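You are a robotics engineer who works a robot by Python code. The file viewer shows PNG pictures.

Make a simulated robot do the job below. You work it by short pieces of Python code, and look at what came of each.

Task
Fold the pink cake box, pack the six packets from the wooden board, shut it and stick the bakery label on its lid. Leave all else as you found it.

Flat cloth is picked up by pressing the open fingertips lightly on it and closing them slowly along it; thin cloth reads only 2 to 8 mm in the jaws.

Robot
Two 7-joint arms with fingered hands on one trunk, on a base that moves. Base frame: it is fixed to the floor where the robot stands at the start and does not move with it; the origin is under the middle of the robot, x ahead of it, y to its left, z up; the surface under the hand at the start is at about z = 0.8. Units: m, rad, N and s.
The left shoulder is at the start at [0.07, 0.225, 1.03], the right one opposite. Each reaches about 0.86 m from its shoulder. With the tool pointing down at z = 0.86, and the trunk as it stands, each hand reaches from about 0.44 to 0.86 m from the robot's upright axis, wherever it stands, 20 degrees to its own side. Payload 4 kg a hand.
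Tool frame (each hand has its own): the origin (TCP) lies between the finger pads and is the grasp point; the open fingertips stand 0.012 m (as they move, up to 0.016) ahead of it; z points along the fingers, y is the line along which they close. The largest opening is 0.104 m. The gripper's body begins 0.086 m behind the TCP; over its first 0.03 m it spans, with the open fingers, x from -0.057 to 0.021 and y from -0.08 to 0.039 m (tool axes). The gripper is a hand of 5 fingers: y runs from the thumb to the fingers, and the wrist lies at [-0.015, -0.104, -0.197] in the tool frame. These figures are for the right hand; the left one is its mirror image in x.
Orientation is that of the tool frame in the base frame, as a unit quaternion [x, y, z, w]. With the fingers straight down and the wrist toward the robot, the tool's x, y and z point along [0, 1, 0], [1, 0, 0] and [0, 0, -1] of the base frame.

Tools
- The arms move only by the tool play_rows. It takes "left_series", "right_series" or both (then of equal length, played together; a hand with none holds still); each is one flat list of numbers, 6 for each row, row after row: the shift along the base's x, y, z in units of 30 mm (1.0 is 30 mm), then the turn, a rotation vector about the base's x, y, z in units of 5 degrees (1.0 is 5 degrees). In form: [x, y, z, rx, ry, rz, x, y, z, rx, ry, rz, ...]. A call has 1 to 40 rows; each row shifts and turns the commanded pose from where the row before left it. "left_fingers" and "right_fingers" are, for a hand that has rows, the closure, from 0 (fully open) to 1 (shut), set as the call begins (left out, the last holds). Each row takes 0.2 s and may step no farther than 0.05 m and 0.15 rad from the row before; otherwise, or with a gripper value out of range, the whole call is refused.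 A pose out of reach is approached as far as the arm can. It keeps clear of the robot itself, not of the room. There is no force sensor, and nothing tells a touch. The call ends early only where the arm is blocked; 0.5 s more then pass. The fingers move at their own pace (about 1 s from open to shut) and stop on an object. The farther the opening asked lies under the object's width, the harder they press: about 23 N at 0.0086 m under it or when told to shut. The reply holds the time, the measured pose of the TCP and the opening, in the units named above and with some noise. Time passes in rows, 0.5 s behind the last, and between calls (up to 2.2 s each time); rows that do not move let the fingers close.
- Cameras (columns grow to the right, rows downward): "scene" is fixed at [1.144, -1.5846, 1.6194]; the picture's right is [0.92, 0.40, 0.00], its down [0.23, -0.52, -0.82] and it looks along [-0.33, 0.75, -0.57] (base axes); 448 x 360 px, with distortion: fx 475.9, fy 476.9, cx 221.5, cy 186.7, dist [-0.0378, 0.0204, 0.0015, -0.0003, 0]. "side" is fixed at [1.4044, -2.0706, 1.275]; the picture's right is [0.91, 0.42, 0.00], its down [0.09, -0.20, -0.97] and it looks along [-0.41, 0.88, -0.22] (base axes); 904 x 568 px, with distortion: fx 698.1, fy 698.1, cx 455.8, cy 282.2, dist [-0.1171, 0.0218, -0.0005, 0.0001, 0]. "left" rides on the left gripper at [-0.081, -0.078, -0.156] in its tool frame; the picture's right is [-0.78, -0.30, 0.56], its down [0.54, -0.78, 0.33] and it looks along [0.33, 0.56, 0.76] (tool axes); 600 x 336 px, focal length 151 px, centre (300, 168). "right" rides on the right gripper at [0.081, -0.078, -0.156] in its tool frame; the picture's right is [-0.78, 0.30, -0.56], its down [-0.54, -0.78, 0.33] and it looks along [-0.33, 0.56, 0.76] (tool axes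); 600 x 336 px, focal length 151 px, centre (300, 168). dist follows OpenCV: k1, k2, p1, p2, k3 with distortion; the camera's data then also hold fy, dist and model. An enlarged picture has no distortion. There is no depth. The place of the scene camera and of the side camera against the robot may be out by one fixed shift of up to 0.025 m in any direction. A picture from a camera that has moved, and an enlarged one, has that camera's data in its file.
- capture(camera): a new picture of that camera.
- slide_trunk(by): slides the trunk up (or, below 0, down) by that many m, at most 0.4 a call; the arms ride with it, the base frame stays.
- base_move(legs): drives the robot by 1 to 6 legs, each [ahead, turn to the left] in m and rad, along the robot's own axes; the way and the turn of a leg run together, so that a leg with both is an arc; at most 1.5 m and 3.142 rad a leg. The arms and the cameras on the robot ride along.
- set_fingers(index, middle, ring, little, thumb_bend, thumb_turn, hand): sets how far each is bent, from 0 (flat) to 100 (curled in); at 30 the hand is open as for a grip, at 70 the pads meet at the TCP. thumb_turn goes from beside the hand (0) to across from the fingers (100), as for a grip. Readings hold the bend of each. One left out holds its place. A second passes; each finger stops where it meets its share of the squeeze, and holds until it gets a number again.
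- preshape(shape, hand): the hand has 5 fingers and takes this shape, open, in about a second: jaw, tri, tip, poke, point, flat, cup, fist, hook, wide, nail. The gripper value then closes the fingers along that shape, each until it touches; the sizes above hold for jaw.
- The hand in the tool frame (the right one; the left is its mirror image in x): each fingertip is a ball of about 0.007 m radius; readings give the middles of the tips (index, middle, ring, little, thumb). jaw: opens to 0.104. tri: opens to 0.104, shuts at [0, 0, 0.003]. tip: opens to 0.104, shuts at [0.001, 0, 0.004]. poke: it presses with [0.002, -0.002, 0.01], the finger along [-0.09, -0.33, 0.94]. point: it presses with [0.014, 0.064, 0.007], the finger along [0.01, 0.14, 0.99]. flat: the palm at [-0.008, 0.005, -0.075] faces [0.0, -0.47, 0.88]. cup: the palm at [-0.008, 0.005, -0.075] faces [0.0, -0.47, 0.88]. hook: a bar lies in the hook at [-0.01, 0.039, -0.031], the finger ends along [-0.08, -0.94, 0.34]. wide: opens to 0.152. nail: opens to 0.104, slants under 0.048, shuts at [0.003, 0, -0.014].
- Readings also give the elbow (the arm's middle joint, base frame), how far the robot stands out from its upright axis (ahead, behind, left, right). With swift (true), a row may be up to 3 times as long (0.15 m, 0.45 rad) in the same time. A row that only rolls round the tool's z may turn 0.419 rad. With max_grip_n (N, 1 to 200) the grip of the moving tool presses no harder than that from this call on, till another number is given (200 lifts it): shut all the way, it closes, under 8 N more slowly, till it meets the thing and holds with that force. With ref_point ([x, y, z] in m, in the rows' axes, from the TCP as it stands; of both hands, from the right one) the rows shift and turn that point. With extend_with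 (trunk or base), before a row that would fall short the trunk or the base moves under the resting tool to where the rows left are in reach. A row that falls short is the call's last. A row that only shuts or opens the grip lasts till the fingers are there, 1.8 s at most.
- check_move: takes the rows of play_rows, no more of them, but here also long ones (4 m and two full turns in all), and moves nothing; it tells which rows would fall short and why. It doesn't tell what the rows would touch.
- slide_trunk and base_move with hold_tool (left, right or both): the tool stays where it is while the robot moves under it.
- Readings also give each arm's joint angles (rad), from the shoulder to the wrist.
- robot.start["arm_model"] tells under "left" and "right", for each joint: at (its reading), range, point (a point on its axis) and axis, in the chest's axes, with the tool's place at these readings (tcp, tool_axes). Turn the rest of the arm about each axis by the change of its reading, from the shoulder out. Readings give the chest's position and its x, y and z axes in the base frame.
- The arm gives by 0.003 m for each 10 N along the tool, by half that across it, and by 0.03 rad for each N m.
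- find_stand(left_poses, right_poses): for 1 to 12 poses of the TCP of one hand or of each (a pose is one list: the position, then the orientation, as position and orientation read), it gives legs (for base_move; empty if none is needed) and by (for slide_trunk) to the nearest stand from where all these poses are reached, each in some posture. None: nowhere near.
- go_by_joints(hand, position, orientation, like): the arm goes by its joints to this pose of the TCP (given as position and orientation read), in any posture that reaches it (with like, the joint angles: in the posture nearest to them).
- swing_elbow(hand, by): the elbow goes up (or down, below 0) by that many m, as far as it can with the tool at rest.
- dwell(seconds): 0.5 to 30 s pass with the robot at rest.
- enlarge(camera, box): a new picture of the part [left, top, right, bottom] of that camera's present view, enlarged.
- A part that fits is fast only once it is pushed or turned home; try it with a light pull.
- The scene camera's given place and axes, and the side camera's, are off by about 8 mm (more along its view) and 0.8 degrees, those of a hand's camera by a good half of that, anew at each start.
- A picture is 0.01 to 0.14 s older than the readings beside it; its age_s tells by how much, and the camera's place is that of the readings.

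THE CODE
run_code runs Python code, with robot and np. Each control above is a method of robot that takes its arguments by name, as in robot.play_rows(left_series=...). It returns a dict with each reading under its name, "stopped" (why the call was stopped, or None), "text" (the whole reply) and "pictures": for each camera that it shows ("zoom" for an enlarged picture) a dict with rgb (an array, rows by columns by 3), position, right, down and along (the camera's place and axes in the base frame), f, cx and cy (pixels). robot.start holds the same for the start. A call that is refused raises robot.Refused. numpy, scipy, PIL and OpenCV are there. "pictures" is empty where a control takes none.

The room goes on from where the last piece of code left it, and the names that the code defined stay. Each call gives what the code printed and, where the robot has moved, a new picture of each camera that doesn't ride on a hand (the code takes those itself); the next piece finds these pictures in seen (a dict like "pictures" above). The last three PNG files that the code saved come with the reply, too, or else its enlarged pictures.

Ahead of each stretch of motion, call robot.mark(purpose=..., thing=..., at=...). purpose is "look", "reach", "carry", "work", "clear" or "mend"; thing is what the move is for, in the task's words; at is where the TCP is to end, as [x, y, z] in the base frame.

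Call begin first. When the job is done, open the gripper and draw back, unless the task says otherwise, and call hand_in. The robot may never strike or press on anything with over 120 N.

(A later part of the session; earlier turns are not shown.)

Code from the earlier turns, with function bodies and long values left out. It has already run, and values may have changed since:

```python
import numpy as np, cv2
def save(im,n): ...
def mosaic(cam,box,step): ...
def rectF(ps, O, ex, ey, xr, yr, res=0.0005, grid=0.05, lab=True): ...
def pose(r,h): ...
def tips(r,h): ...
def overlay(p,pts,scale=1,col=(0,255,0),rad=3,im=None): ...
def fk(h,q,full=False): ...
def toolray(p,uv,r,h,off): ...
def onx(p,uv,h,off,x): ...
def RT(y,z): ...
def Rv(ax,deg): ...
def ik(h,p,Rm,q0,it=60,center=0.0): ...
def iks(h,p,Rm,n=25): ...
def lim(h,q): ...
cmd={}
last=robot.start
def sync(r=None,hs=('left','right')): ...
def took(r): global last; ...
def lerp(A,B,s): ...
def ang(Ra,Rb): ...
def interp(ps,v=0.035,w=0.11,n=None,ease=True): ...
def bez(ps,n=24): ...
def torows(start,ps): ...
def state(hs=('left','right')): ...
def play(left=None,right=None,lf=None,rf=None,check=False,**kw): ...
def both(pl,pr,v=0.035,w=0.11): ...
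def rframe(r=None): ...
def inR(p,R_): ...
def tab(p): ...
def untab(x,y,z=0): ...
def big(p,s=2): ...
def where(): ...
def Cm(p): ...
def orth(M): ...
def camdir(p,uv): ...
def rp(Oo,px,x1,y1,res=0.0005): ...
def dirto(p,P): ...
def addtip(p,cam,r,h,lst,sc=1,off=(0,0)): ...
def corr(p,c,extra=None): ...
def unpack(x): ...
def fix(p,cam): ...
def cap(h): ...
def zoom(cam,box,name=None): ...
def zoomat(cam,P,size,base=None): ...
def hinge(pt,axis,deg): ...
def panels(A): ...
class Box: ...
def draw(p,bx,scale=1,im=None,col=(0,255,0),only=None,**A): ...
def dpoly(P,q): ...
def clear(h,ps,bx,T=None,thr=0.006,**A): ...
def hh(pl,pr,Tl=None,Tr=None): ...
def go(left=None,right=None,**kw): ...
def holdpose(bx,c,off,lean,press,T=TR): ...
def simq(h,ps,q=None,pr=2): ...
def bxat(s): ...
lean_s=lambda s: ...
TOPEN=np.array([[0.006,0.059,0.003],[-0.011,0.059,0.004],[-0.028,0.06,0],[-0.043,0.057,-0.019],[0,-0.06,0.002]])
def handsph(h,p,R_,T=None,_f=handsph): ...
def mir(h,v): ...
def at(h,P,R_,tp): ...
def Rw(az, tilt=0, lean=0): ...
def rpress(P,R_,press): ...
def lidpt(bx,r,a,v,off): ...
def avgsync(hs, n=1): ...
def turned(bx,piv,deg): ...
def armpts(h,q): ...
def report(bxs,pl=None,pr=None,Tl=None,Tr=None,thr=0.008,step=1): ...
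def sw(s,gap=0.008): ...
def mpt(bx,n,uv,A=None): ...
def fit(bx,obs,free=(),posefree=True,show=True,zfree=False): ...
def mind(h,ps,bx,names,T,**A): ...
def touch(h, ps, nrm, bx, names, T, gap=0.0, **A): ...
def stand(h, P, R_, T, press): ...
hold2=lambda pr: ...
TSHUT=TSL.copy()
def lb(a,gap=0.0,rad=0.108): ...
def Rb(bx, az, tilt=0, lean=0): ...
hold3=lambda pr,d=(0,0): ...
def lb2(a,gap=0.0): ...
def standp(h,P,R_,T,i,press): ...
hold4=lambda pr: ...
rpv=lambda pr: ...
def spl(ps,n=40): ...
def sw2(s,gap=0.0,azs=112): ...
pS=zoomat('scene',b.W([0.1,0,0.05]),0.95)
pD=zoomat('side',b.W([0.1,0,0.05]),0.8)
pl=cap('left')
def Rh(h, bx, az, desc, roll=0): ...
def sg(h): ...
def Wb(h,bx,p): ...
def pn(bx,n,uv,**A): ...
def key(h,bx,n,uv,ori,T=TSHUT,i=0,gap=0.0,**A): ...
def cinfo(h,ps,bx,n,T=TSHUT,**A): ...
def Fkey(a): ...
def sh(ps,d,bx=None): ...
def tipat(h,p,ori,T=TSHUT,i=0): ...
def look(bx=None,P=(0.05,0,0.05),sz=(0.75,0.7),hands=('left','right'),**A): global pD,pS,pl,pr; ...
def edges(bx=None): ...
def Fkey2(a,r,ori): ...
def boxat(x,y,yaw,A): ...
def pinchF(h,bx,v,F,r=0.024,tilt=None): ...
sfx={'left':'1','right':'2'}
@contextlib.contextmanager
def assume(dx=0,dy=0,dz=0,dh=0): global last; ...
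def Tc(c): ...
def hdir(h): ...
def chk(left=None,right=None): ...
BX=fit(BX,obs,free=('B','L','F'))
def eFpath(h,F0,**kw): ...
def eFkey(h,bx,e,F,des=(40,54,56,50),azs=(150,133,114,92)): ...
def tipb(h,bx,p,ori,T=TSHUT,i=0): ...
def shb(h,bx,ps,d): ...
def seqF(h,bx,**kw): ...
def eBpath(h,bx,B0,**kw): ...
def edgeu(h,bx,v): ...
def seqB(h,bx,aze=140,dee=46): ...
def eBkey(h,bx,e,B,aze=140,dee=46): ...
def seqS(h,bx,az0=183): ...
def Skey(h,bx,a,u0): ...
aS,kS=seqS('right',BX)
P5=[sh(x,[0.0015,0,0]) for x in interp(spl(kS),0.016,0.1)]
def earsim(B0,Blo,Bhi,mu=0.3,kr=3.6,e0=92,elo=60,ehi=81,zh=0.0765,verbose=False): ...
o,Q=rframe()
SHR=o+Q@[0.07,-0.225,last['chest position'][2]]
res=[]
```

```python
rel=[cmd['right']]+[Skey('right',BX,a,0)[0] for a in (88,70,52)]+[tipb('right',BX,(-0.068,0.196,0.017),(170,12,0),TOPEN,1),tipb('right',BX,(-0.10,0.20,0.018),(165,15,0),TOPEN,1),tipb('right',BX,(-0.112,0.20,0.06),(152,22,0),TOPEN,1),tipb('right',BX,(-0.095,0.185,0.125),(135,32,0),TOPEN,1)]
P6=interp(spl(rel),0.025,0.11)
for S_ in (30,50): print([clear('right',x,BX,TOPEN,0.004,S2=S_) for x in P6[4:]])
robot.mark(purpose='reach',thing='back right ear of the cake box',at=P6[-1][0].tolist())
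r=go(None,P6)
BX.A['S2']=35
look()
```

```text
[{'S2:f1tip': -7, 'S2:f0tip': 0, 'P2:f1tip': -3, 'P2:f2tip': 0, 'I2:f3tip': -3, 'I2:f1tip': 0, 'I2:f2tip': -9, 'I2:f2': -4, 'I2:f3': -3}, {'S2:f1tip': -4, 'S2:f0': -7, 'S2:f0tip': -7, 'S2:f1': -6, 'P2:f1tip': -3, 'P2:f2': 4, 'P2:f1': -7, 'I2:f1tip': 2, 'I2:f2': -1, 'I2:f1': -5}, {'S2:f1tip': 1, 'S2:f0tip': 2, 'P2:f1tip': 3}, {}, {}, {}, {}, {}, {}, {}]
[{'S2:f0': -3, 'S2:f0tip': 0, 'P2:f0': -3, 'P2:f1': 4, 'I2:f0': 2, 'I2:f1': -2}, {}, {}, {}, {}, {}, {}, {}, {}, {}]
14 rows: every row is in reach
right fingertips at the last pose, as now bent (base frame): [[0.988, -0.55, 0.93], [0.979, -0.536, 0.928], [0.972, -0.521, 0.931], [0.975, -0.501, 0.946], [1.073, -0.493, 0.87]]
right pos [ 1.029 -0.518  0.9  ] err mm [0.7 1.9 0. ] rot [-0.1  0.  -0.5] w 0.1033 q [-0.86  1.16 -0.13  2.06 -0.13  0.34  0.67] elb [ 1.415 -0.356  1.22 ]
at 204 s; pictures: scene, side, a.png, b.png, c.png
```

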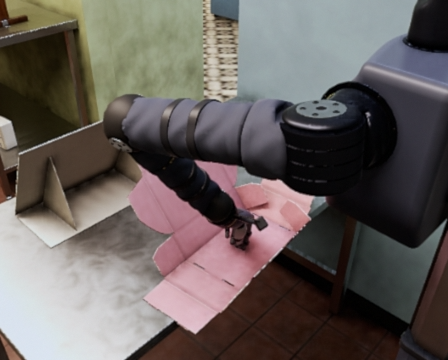

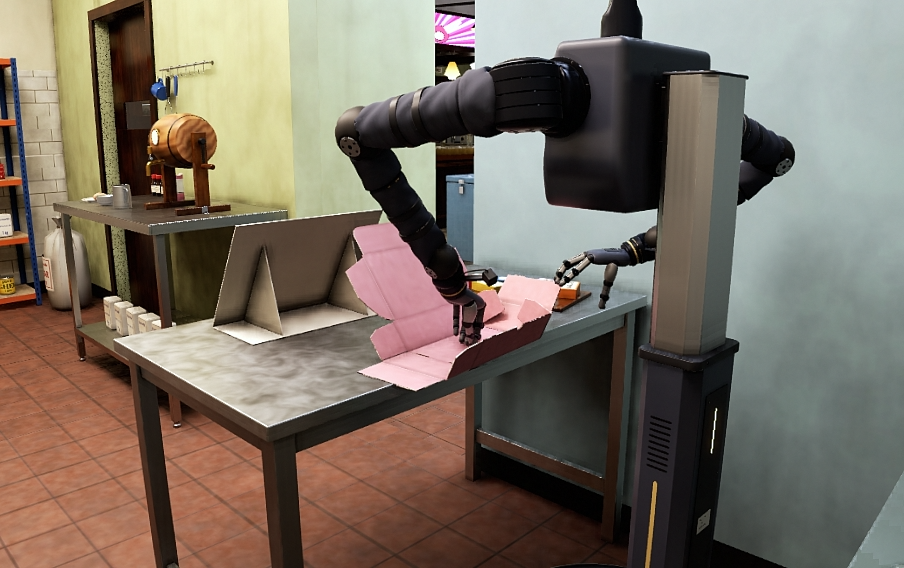

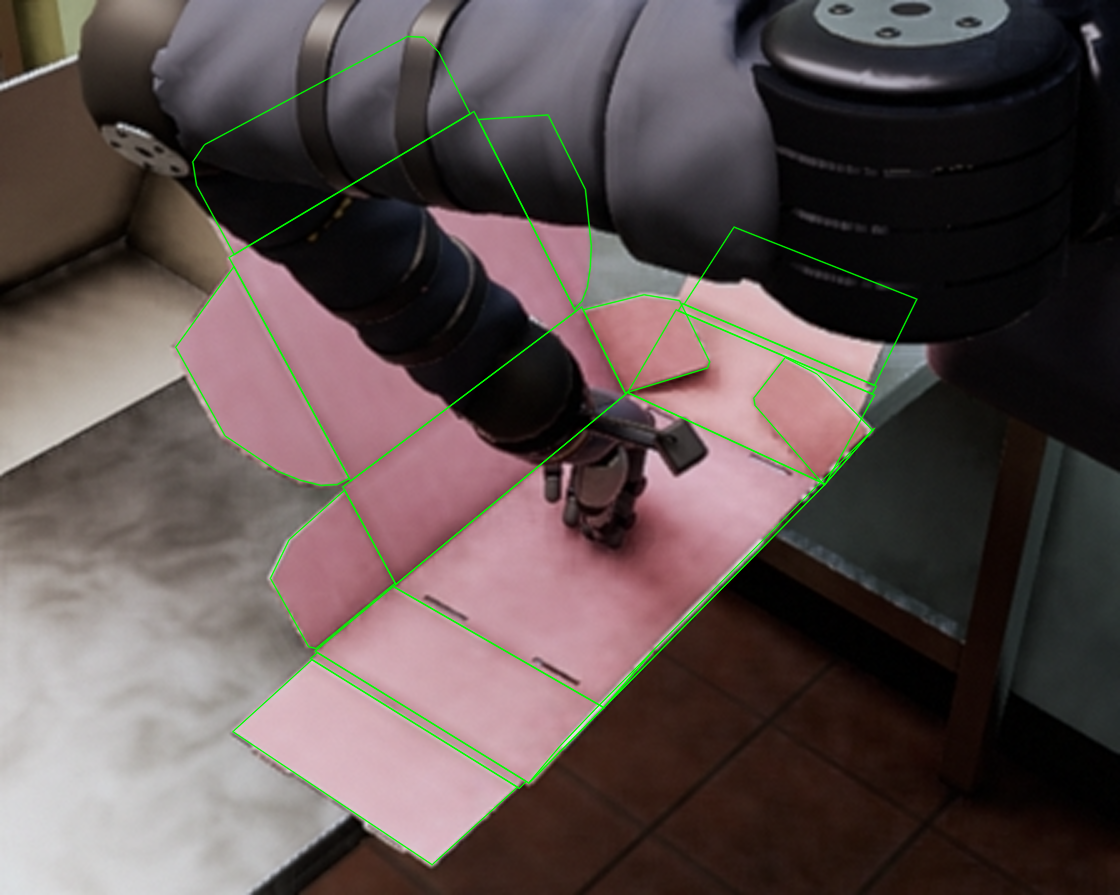

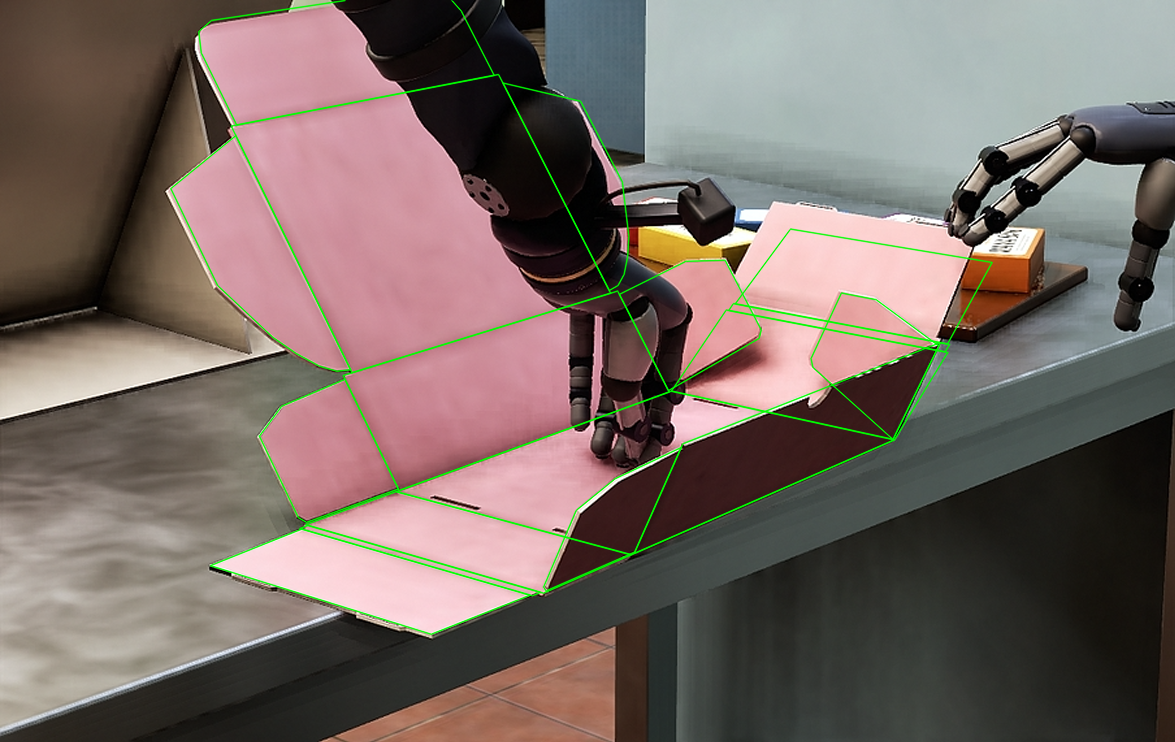

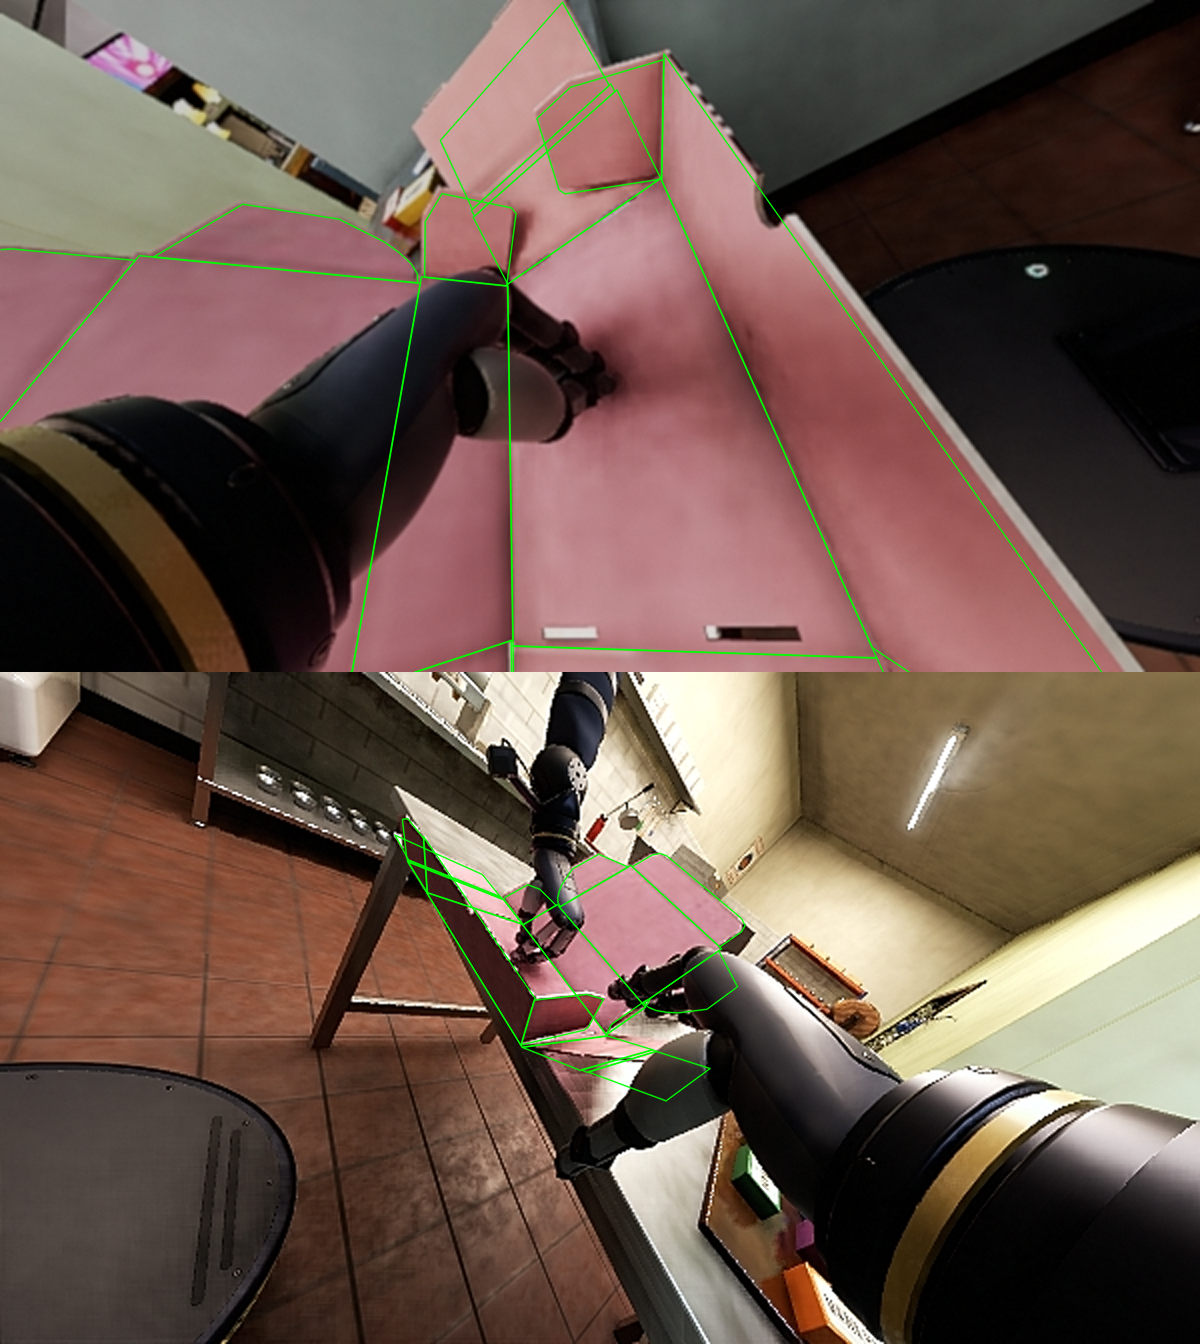

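```python
BX=fit(BX,[(pD,1.3,(773,202),'I2',(.078,-.285)),(pl,2,(412,125),'I2',(.078,-.285)),(pD,1.3,(166,190),'W1',(.294,.188)),(pD,1.3,(727,258),'eB2',(.1405,-.209)),(pS,2.5,(710,369),'eB2',(.090,-.209)),(pl,2,(517,207),'eB2',(.1405,-.209))],free=('S2','B','eB2'),posefree=False)
def earpinch(B,e,ro): return (mpt(BX,'eB2',(0.085+0.046,-0.13-0.060),{'B':B,'eB2':e}),Rh('right',BX,92,56,ro))
E0=earpinch(BX.A['B'],BX.A['eB2'],6); EK=[earpinch(B,e,ro) for B,e,ro in ((63,81,2),(71,83,-2),(79,84,-6))]
R0=cmd['right']; zt=E0[1][:,2]
P7=interp(bez([R0,shb('right',BX,lerp(R0,E0,0.3),(-0.01,-0.02,0.06)),(E0[0]-zt*0.06+BX.R@[-0.02,0,0.0],E0[1]),E0]),0.028,0.11)
for i,x in enumerate(P7): print(BX.loc(x[0]),clear('right',x,BX,Tc(min(0.6,0.12*i)),0.015),hh(cmd['left'],x,TSHUT,Tc(0.5)))
for x,B in zip(EK,(63,71,79)): print(BX.loc(x[0]),{a:b for a,b in clear('right',x,BX,Tc(0.88),0.02,B=B,eB2=84).items() if a[:3]!='eB2'},{a:b for a,b in clear('left',cmd['left'],BX,TSHUT,0.03,B=B).items() if a[:4] not in('base','tabl')})
print(chk(None,P7+EK))
```

```text
box [ 1.022 -0.38 ] yaw -174.6 {'S2': 46.4, 'B': 56.8, 'eB2': 79.9} res [ 1.4  3.7  7.2  2.8  2.4 52. ]
[-0.131 -0.208  0.106] {} (183, 'f0', 'f0tip')
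[-0.11  -0.196  0.118] {} (163, 'f0', 'f0tip')
[-0.087 -0.185  0.125] {} (144, 'f0', 'f0tip')
[-0.062 -0.175  0.128] {} (127, 'f0', 'f0tip')
[-0.036 -0.167  0.128] {} (113, 'f0', 'f0tip')
[-0.011 -0.159  0.123] {} (102, 'f0', 'f0tip')
[ 0.014 -0.153  0.115] {} (92, 'f1', 'f0tip')
[ 0.037 -0.147  0.102] {'eB2:f1tip': 14, 'eB2:f2tip': 12} (86, 'f1', 'f0tip')
[ 0.055 -0.142  0.083] {'eB2:f3tip': 14, 'eB2:thtip': 14, 'eB2:f1tip': 13, 'eB2:f2tip': 10} (84, 'f1', 'f0tip')
[ 0.061 -0.141  0.071] {'eB2:f3tip': 8, 'eB2:thtip': 14, 'eB2:f1tip': 13, 'eB2:th': 14, 'eB2:f2tip': 10, 'S2:thtip': 13, 'P2:thtip': 14} (84, 'f1', 'f0tip')
[ 0.053 -0.139  0.068] {'B:f3tip': 18, 'W2:f3tip': 18} {}
[ 0.044 -0.137  0.063] {'B:f3tip': 16, 'L:f3tip': 17, 'L:f3': 20, 'W2:f3tip': 17, 'W2:f3': 20} {}
[ 0.035 -0.136  0.057] {'B:f3tip': 14, 'B:f3': 19, 'L:f3tip': 15, 'L:f3': 16, 'W2:f3tip': 15, 'W2:f3': 17} {}
every row is in reach
at 204 s; pictures: scene, side
```

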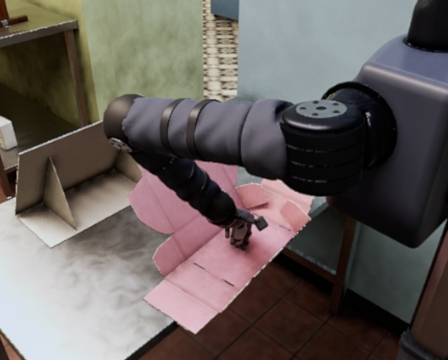

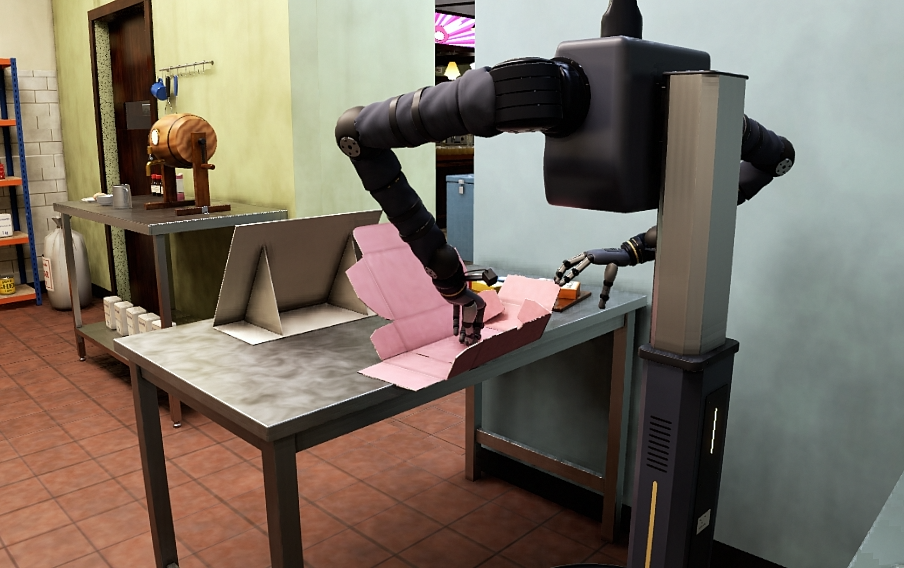

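```python
BX.A.update(B=55,eB2=78)
E0=earpinch(55,78,6); EK=[earpinch(B,e,ro) for B,e,ro in ((63,81,2),(71,83,-2),(80,84,-6))]
zt=E0[1][:,2]
P7=interp(bez([R0,shb('right',BX,lerp(R0,E0,0.3),(-0.01,-0.02,0.06)),(E0[0]-zt*0.06+BX.R@[-0.02,0,0.0],E0[1]),E0]),0.028,0.11)
robot.mark(purpose='reach',thing='back right ear of the cake box',at=E0[0].tolist())
r=go(None,P7,rf=0.55)
if r and not r['stopped']:
    r=play(None,[E0],rf=1.0,max_grip_n=14); print(last['right_bend'])
    robot.mark(purpose='work',thing='stand the back wall of the cake box up',at=EK[-1][0].tolist())
    r=go(None,interp([E0]+EK,0.008,0.05))
look(B=80,eB2=84)
```

```text
10 rows: every row is in reach
right fingertips at the last pose, as now bent (base frame): [[0.8, -0.594, 0.877], [0.783, -0.59, 0.876], [0.768, -0.584, 0.879], [0.754, -0.573, 0.896], [0.837, -0.485, 0.866]]
right pos [ 0.816 -0.539  0.873] err mm [2.5 2.4 0.2] rot [-0.3 -0.1 -0.4] w 0.0467 q [ 0.82  0.75 -1.25  1.45 -1.32  0.95  1.93] elb [ 1.12  -0.339  1.152]
right pos [ 0.816 -0.539  0.873] err mm [2.7 2.3 0.2] rot [-0.3  0.1 -0.4] w 0.0067 q [ 0.82  0.75 -1.25  1.45 -1.32  0.95  1.93] elb [ 1.12  -0.339  1.152]
[69.0, 70.0, 66.0, 69.0, 62.0, 100.0]
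6 rows: every row is in reach
right fingertips at the last pose, as now bent (base frame): [[0.847, -0.557, 0.854], [0.829, -0.557, 0.856], [0.813, -0.56, 0.861], [0.799, -0.552, 0.874], [0.845, -0.534, 0.853]]
right pos [ 0.841 -0.55   0.862] err mm [0.5 4.4 4.3] rot [-0.2  1.  -0.8] w 0.0 q [ 0.76  0.79 -1.26  1.55 -1.36  0.91  1.75] elb [ 1.141 -0.334  1.15 ]
at 210 s; pictures: scene, side, a.png, b.png, c.png
```

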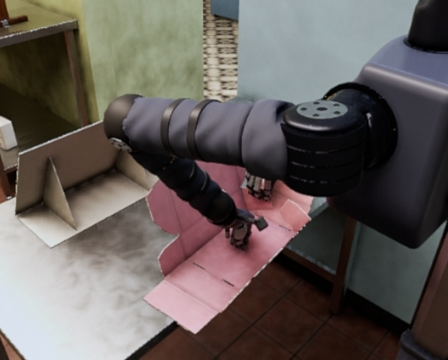

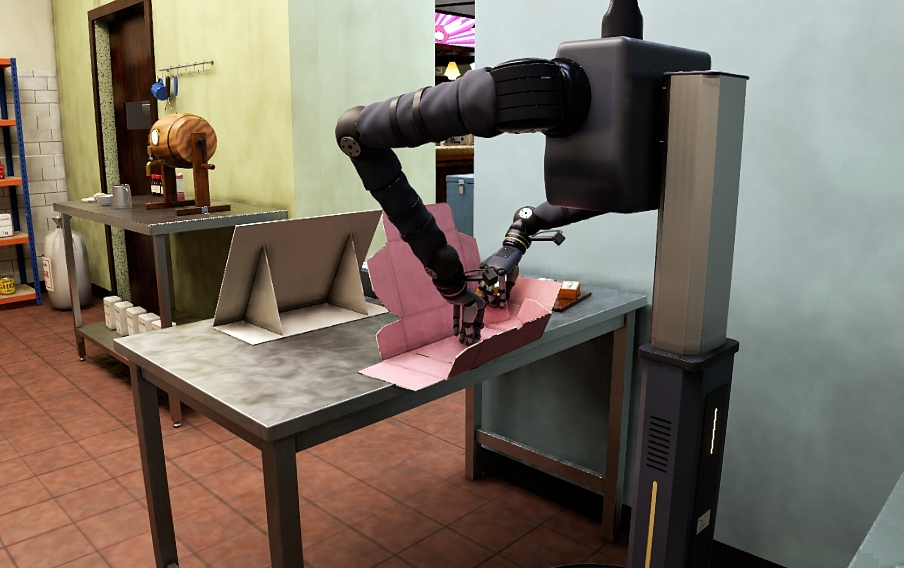

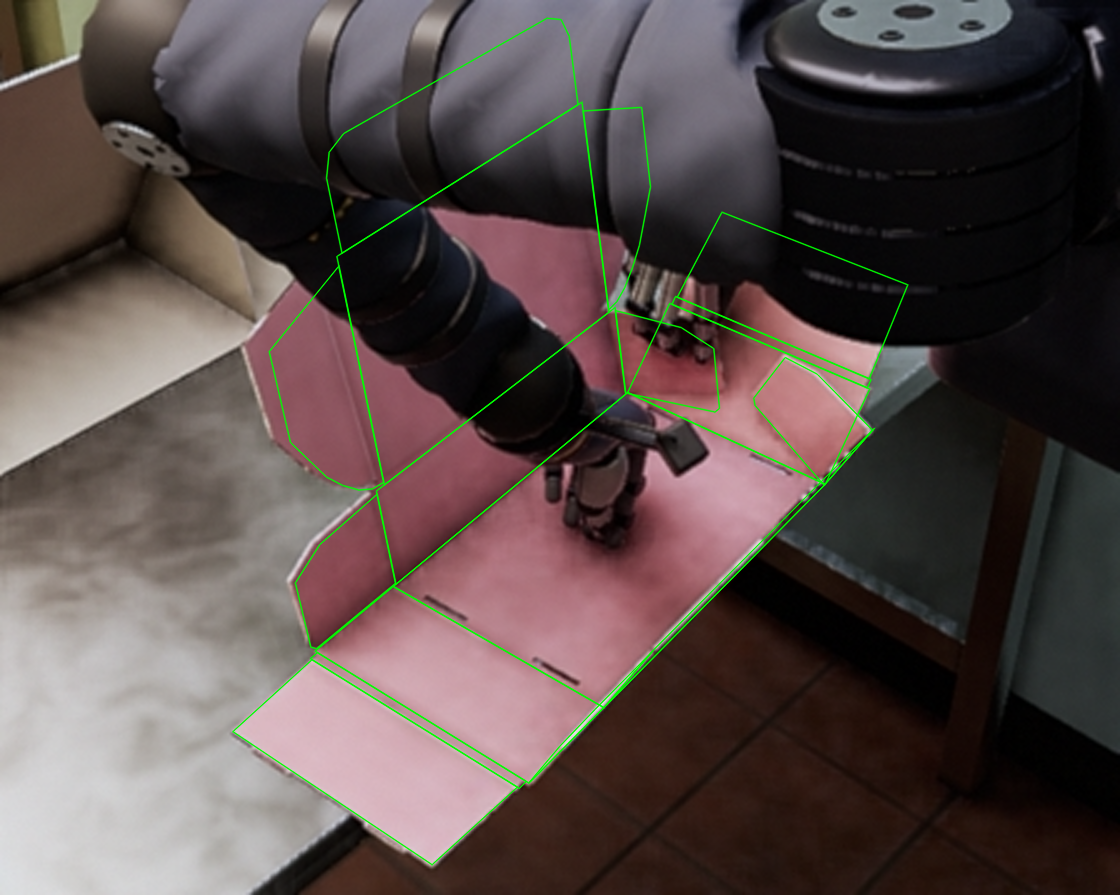

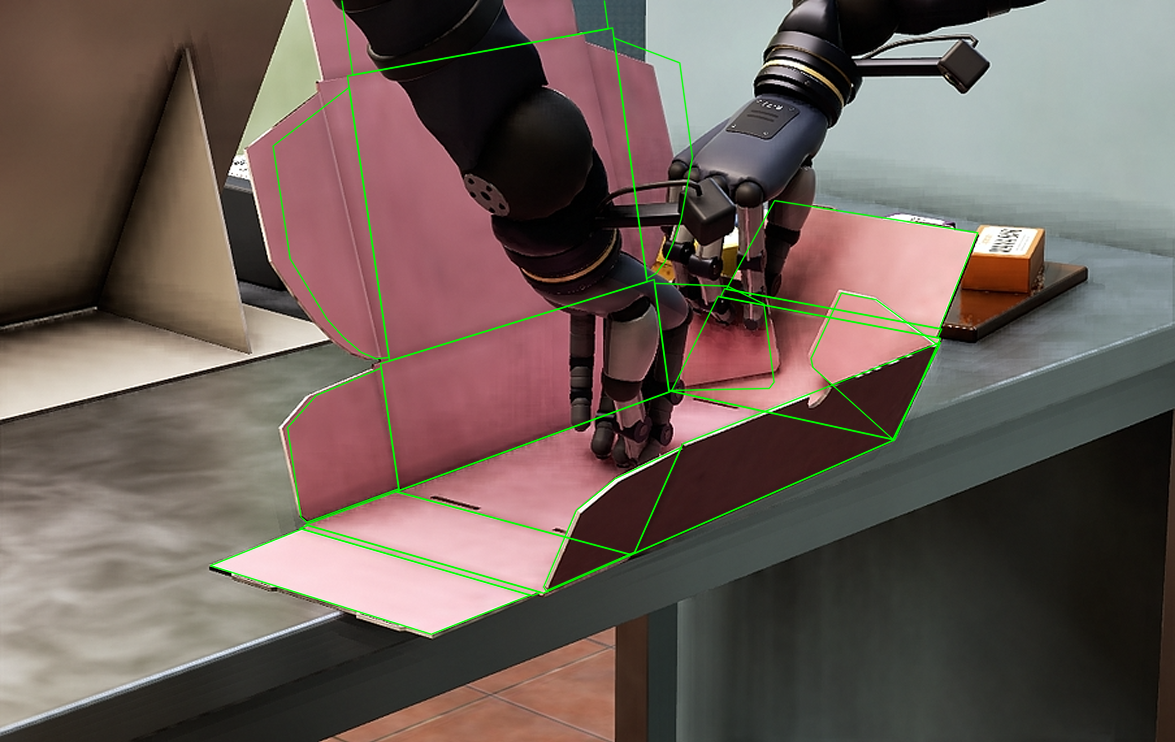

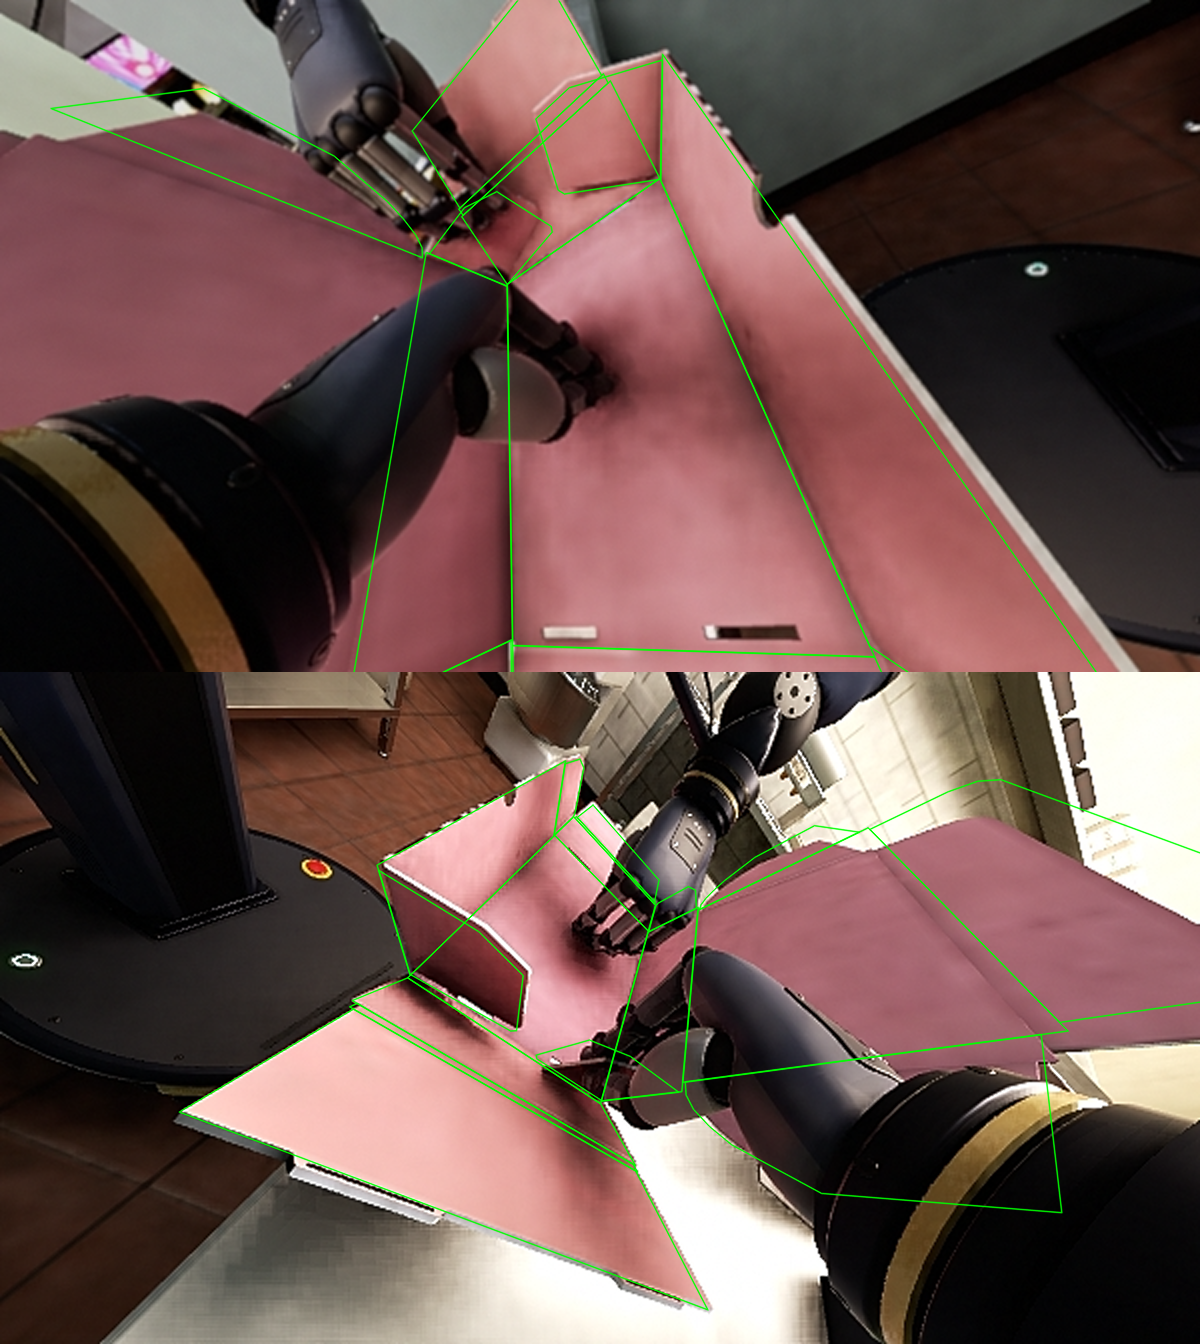

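```python
cmd['right']=(cmd['right'][0]+[0.0017,0.0019,0.0003],cmd['right'][1])
def Tc(c):
    T=TOPEN.copy(); hy=0.052*(1-c)+0.0075; T[:4,1]+=hy-0.0595; T[4,1]=-hy; T[:,2]+=0.014*c*(1-c); T[3,2]+=0.007*c
    return TSHUT if c>0.97 else T
U0=-0.012
def rollk(h,bx,t,c,thumb=None,fing=None,az=90,u=None):
    R_=Rh(h,bx,az,62.2-t,0); T=Tc(c); u=U0 if u is None else u
    if thumb is not None: return at(h,Wb(h,bx,(u,0.1325-thumb[0],thumb[1])),R_,T[4])
    return at(h,Wb(h,bx,(u+0.011,0.1325-fing[0],fing[1])),R_,T[1])
def solveI(h,bx,ps,c,S):
    n='I'+sfx[h]; T=Tc(c); P,r,lab=handsph(h,*ps,T); m=np.array([l.startswith('f') for l in lab])
    for ph in range(180,-1,-2):
        A={'S'+sfx[h]:S,'P'+sfx[h]:ph/2,n:ph/2}
        if (dpoly(P[m],bx.polys(**A)[n])-r[m]).min()<0: return ph,A
    return None,A
def rollkeys(h,bx):
    return [(rollk(h,bx,46,0.4,fing=(-0.125,0.078),az=100),0.4,46),(rollk(h,bx,52,0.4,fing=(-0.085,0.088),az=97),0.4,55),(rollk(h,bx,58,0.4,fing=(-0.035,0.103),az=93),0.4,62),(rollk(h,bx,60,0.4,thumb=(-0.012,0.046)),0.4,85),
    (rollk(h,bx,45,0.46,thumb=(-0.0095,0.047)),0.46,88),(rollk(h,bx,29,0.5,thumb=(-0.009,0.047)),0.5,89),(rollk(h,bx,14,0.6,thumb=(-0.009,0.042)),0.6,89),(rollk(h,bx,6,0.73,thumb=(-0.009,0.032)),0.73,89),(rollk(h,bx,2,0.92,thumb=(-0.008,0.025)),0.92,90)]
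RK=rollkeys('right',BX); BX.A.update(B=76,eB2=78)
for k,c,S in RK:
    ph,A=solveI('right',BX,k,c,S); T=Tc(c); f=BX.loc(k[0]+k[1]@T[1]); th=BX.loc(k[0]+k[1]@T[4]); P,r_,lab=handsph('right',*k,T)
    print('c',c,'fing',round(0.1325+f[1],3),f[2].round(3),'th',round(0.1325+th[1],3),th[2].round(3),'phi',ph,cinfo('right',k,BX,'I2',T,**A),{a:b for a,b in clear('right',k,BX,T,0.006,**A,eF2=90,eB2=90).items() if a[:2]!='I2'},hh(cmd['left'],k,TSHUT,T),{a:b for a,b in clear('left',cmd['left'],BX,TSHUT,0.03,**A).items() if a[:2]=='I2'},'low',round((P[:,2]-r_)[[l in('wrist','cam') for l in lab]].min()-0.8,3))
R0=cmd['right']
P8=interp(bez([R0,shb('right',BX,R0,(-0.005,0.0,0.12)),shb('right',BX,lerp(R0,RK[0][0],0.7),(-0.01,0.07,0.13)),shb('right',BX,RK[0][0],(0,0.035,0.04)),RK[0][0]]),0.03,0.11)
print([clear('right',x,BX,Tc(0.4),0.01) for x in P8])
print(len(P8),chk(None,P8+interp([k for k,_,_ in RK],0.02,0.1)))
```

```text
c 0.4 fing -0.125 0.078 th -0.177 0.024 phi None f1 at [-0.003 -0.285] off-normal 29 {} (224, 'f1', 'f0tip') {} low 0.068
c 0.4 fing -0.085 0.088 th -0.132 0.029 phi None f1 at [-0.003 -0.279] off-normal 0 {} (185, 'f1', 'f1tip') {} low 0.06
c 0.4 fing -0.035 0.103 th -0.077 0.039 phi 42 f1tip at [-0.001 -0.243] off-normal 0 {} (137, 'f1', 'f1tip') {} low 0.049
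c 0.4 fing 0.028 0.112 th -0.012 0.046 phi 60 f1tip at [-0.001 -0.257] off-normal 0 {'S2:thtip': 0} (77, 'f1', 'f1tip') {} low 0.049
c 0.46 fing 0.042 0.096 th -0.009 0.047 phi 80 f1tip at [-0.001 -0.256] off-normal 0 {'eF2:thtip': 6, 'S2:thtip': 0} (61, 'f0', 'f1tip') {} low 0.091
c 0.5 fing 0.05 0.077 th -0.009 0.047 phi 100 f1tip at [-0.001 -0.259] off-normal 0 {'eF2:thtip': 5, 'S2:thtip': 0} (49, 'f0', 'f1tip') {} low 0.12
c 0.6 fing 0.046 0.054 th -0.009 0.042 phi 130 f1tip at [-0.001 -0.26 ] off-normal 0 {'eF2:thtip': 5, 'S2:thtip': 0, 'S2:th': 4, 'P2:th': 6} (44, 'f0', 'f1') {} low 0.134
c 0.73 fing 0.034 0.034 th -0.009 0.032 phi 154 f1tip at [-0.001 -0.263] off-normal 0 {'eF2:thtip': 5, 'S2:thtip': 0, 'S2:th': 2, 'P2:th': 5} (46, 'f1', 'f1') {} low 0.13
c 0.92 fing 0.015 0.024 th -0.008 0.025 phi 180 f3tip at [ 0.031 -0.247] off-normal 0 {'eF2:thtip': 4, 'eB2:f3tip': 2, 'eB2:f2tip': 5, 'S2:f3tip': 4, 'S2:thtip': 0, 'S2:th': 3} (56, 'f1', 'f1') {} low 0.125
[{'S2:thtip': 1, 'P2:thtip': 1, 'I2:thtip': 3}, {}, {}, {'I2:thtip': 10}, {}, {}, {}, {}, {}, {}, {}]
11 every row is in reach
at 210 s; pictures: scene, side
```

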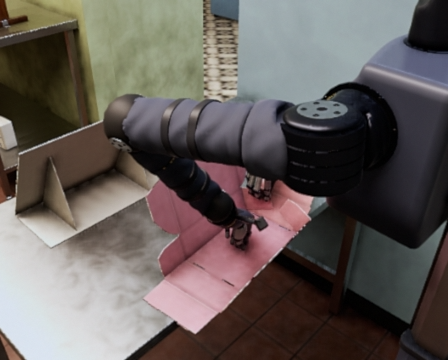

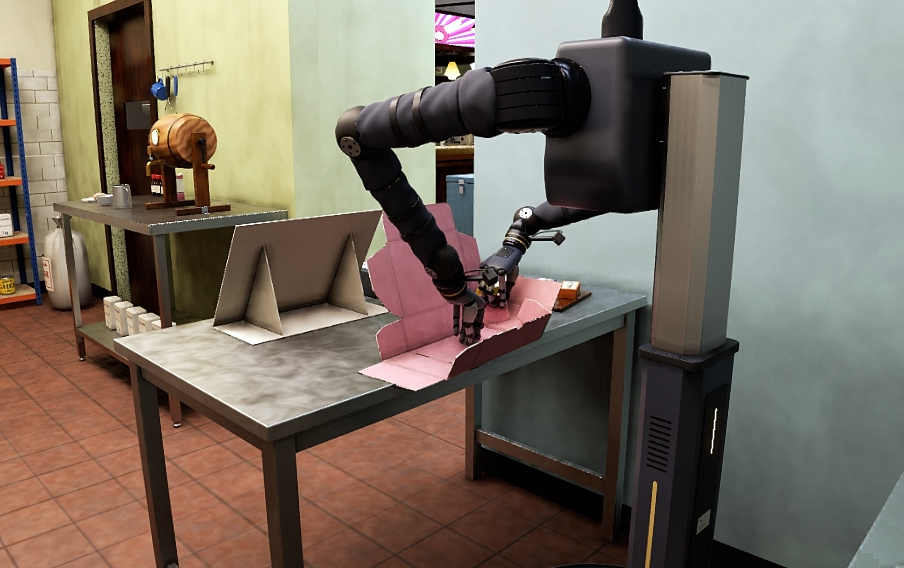

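```python
robot.mark(purpose='reach',thing='right inner wall of the cake box',at=RK[0][0][0].tolist())
r=play(None,[R0,R0]+P8[:2],rf=0.72,max_grip_n=200)
if not r['stopped']: r=go(None,P8[2:],rf=0.4)
look()
for h in cmd: print(h,BX.loc(tips(last,h)),last[h+'_bend'])
print(np.array(last['right_fingertips']),Tc(0.4))
```

```text
right pos [ 0.85  -0.545  0.902] err mm [ 1.7 -1.5  2.3] rot [-0.3  0.  -0.2] w 0.0317 q [ 0.79  0.87 -1.23  1.65 -1.31  0.96  1.79] elb [ 1.157 -0.322  1.162]
9 rows: every row is in reach
right fingertips at the last pose, as now bent (base frame): [[0.924, -0.439, 0.871], [0.909, -0.431, 0.871], [0.895, -0.423, 0.874], [0.884, -0.412, 0.885], [0.932, -0.408, 0.839]]
right pos [ 0.926 -0.42   0.858] err mm [ 0.1 -0.1  0.6] rot [-0.4  0.  -0.5] w 0.0602 q [ 0.44  0.83 -0.93  0.84 -0.48  1.55  0.91] elb [ 1.204 -0.346  1.114]
left [[-0.009  0.016  0.008]
 [ 0.009  0.017  0.008]
 [ 0.024  0.018  0.012]
 [ 0.041  0.017  0.024]
 [-0.001  0.014  0.012]] [72.0, 72.0, 71.0, 71.0, 74.0, 100.0]
right [[-0.019 -0.257  0.08 ]
 [-0.001 -0.261  0.082]
 [ 0.015 -0.265  0.085]
 [ 0.028 -0.277  0.093]
 [-0.022 -0.312  0.026]] [46.0, 47.0, 46.0, 46.0, 48.0, 100.0]
[[ 0.007  0.037  0.004]
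 [-0.012  0.038  0.003]
 [-0.028  0.04  -0.   ]
 [-0.043  0.039 -0.012]
 [ 0.    -0.04   0.003]] [[ 0.006  0.038  0.006]
 [-0.011  0.038  0.007]
 [-0.028  0.039  0.003]
 [-0.043  0.036 -0.013]
 [ 0.    -0.039  0.005]]
at 215 s; pictures: scene, side, a.png, b.png, c.png
```

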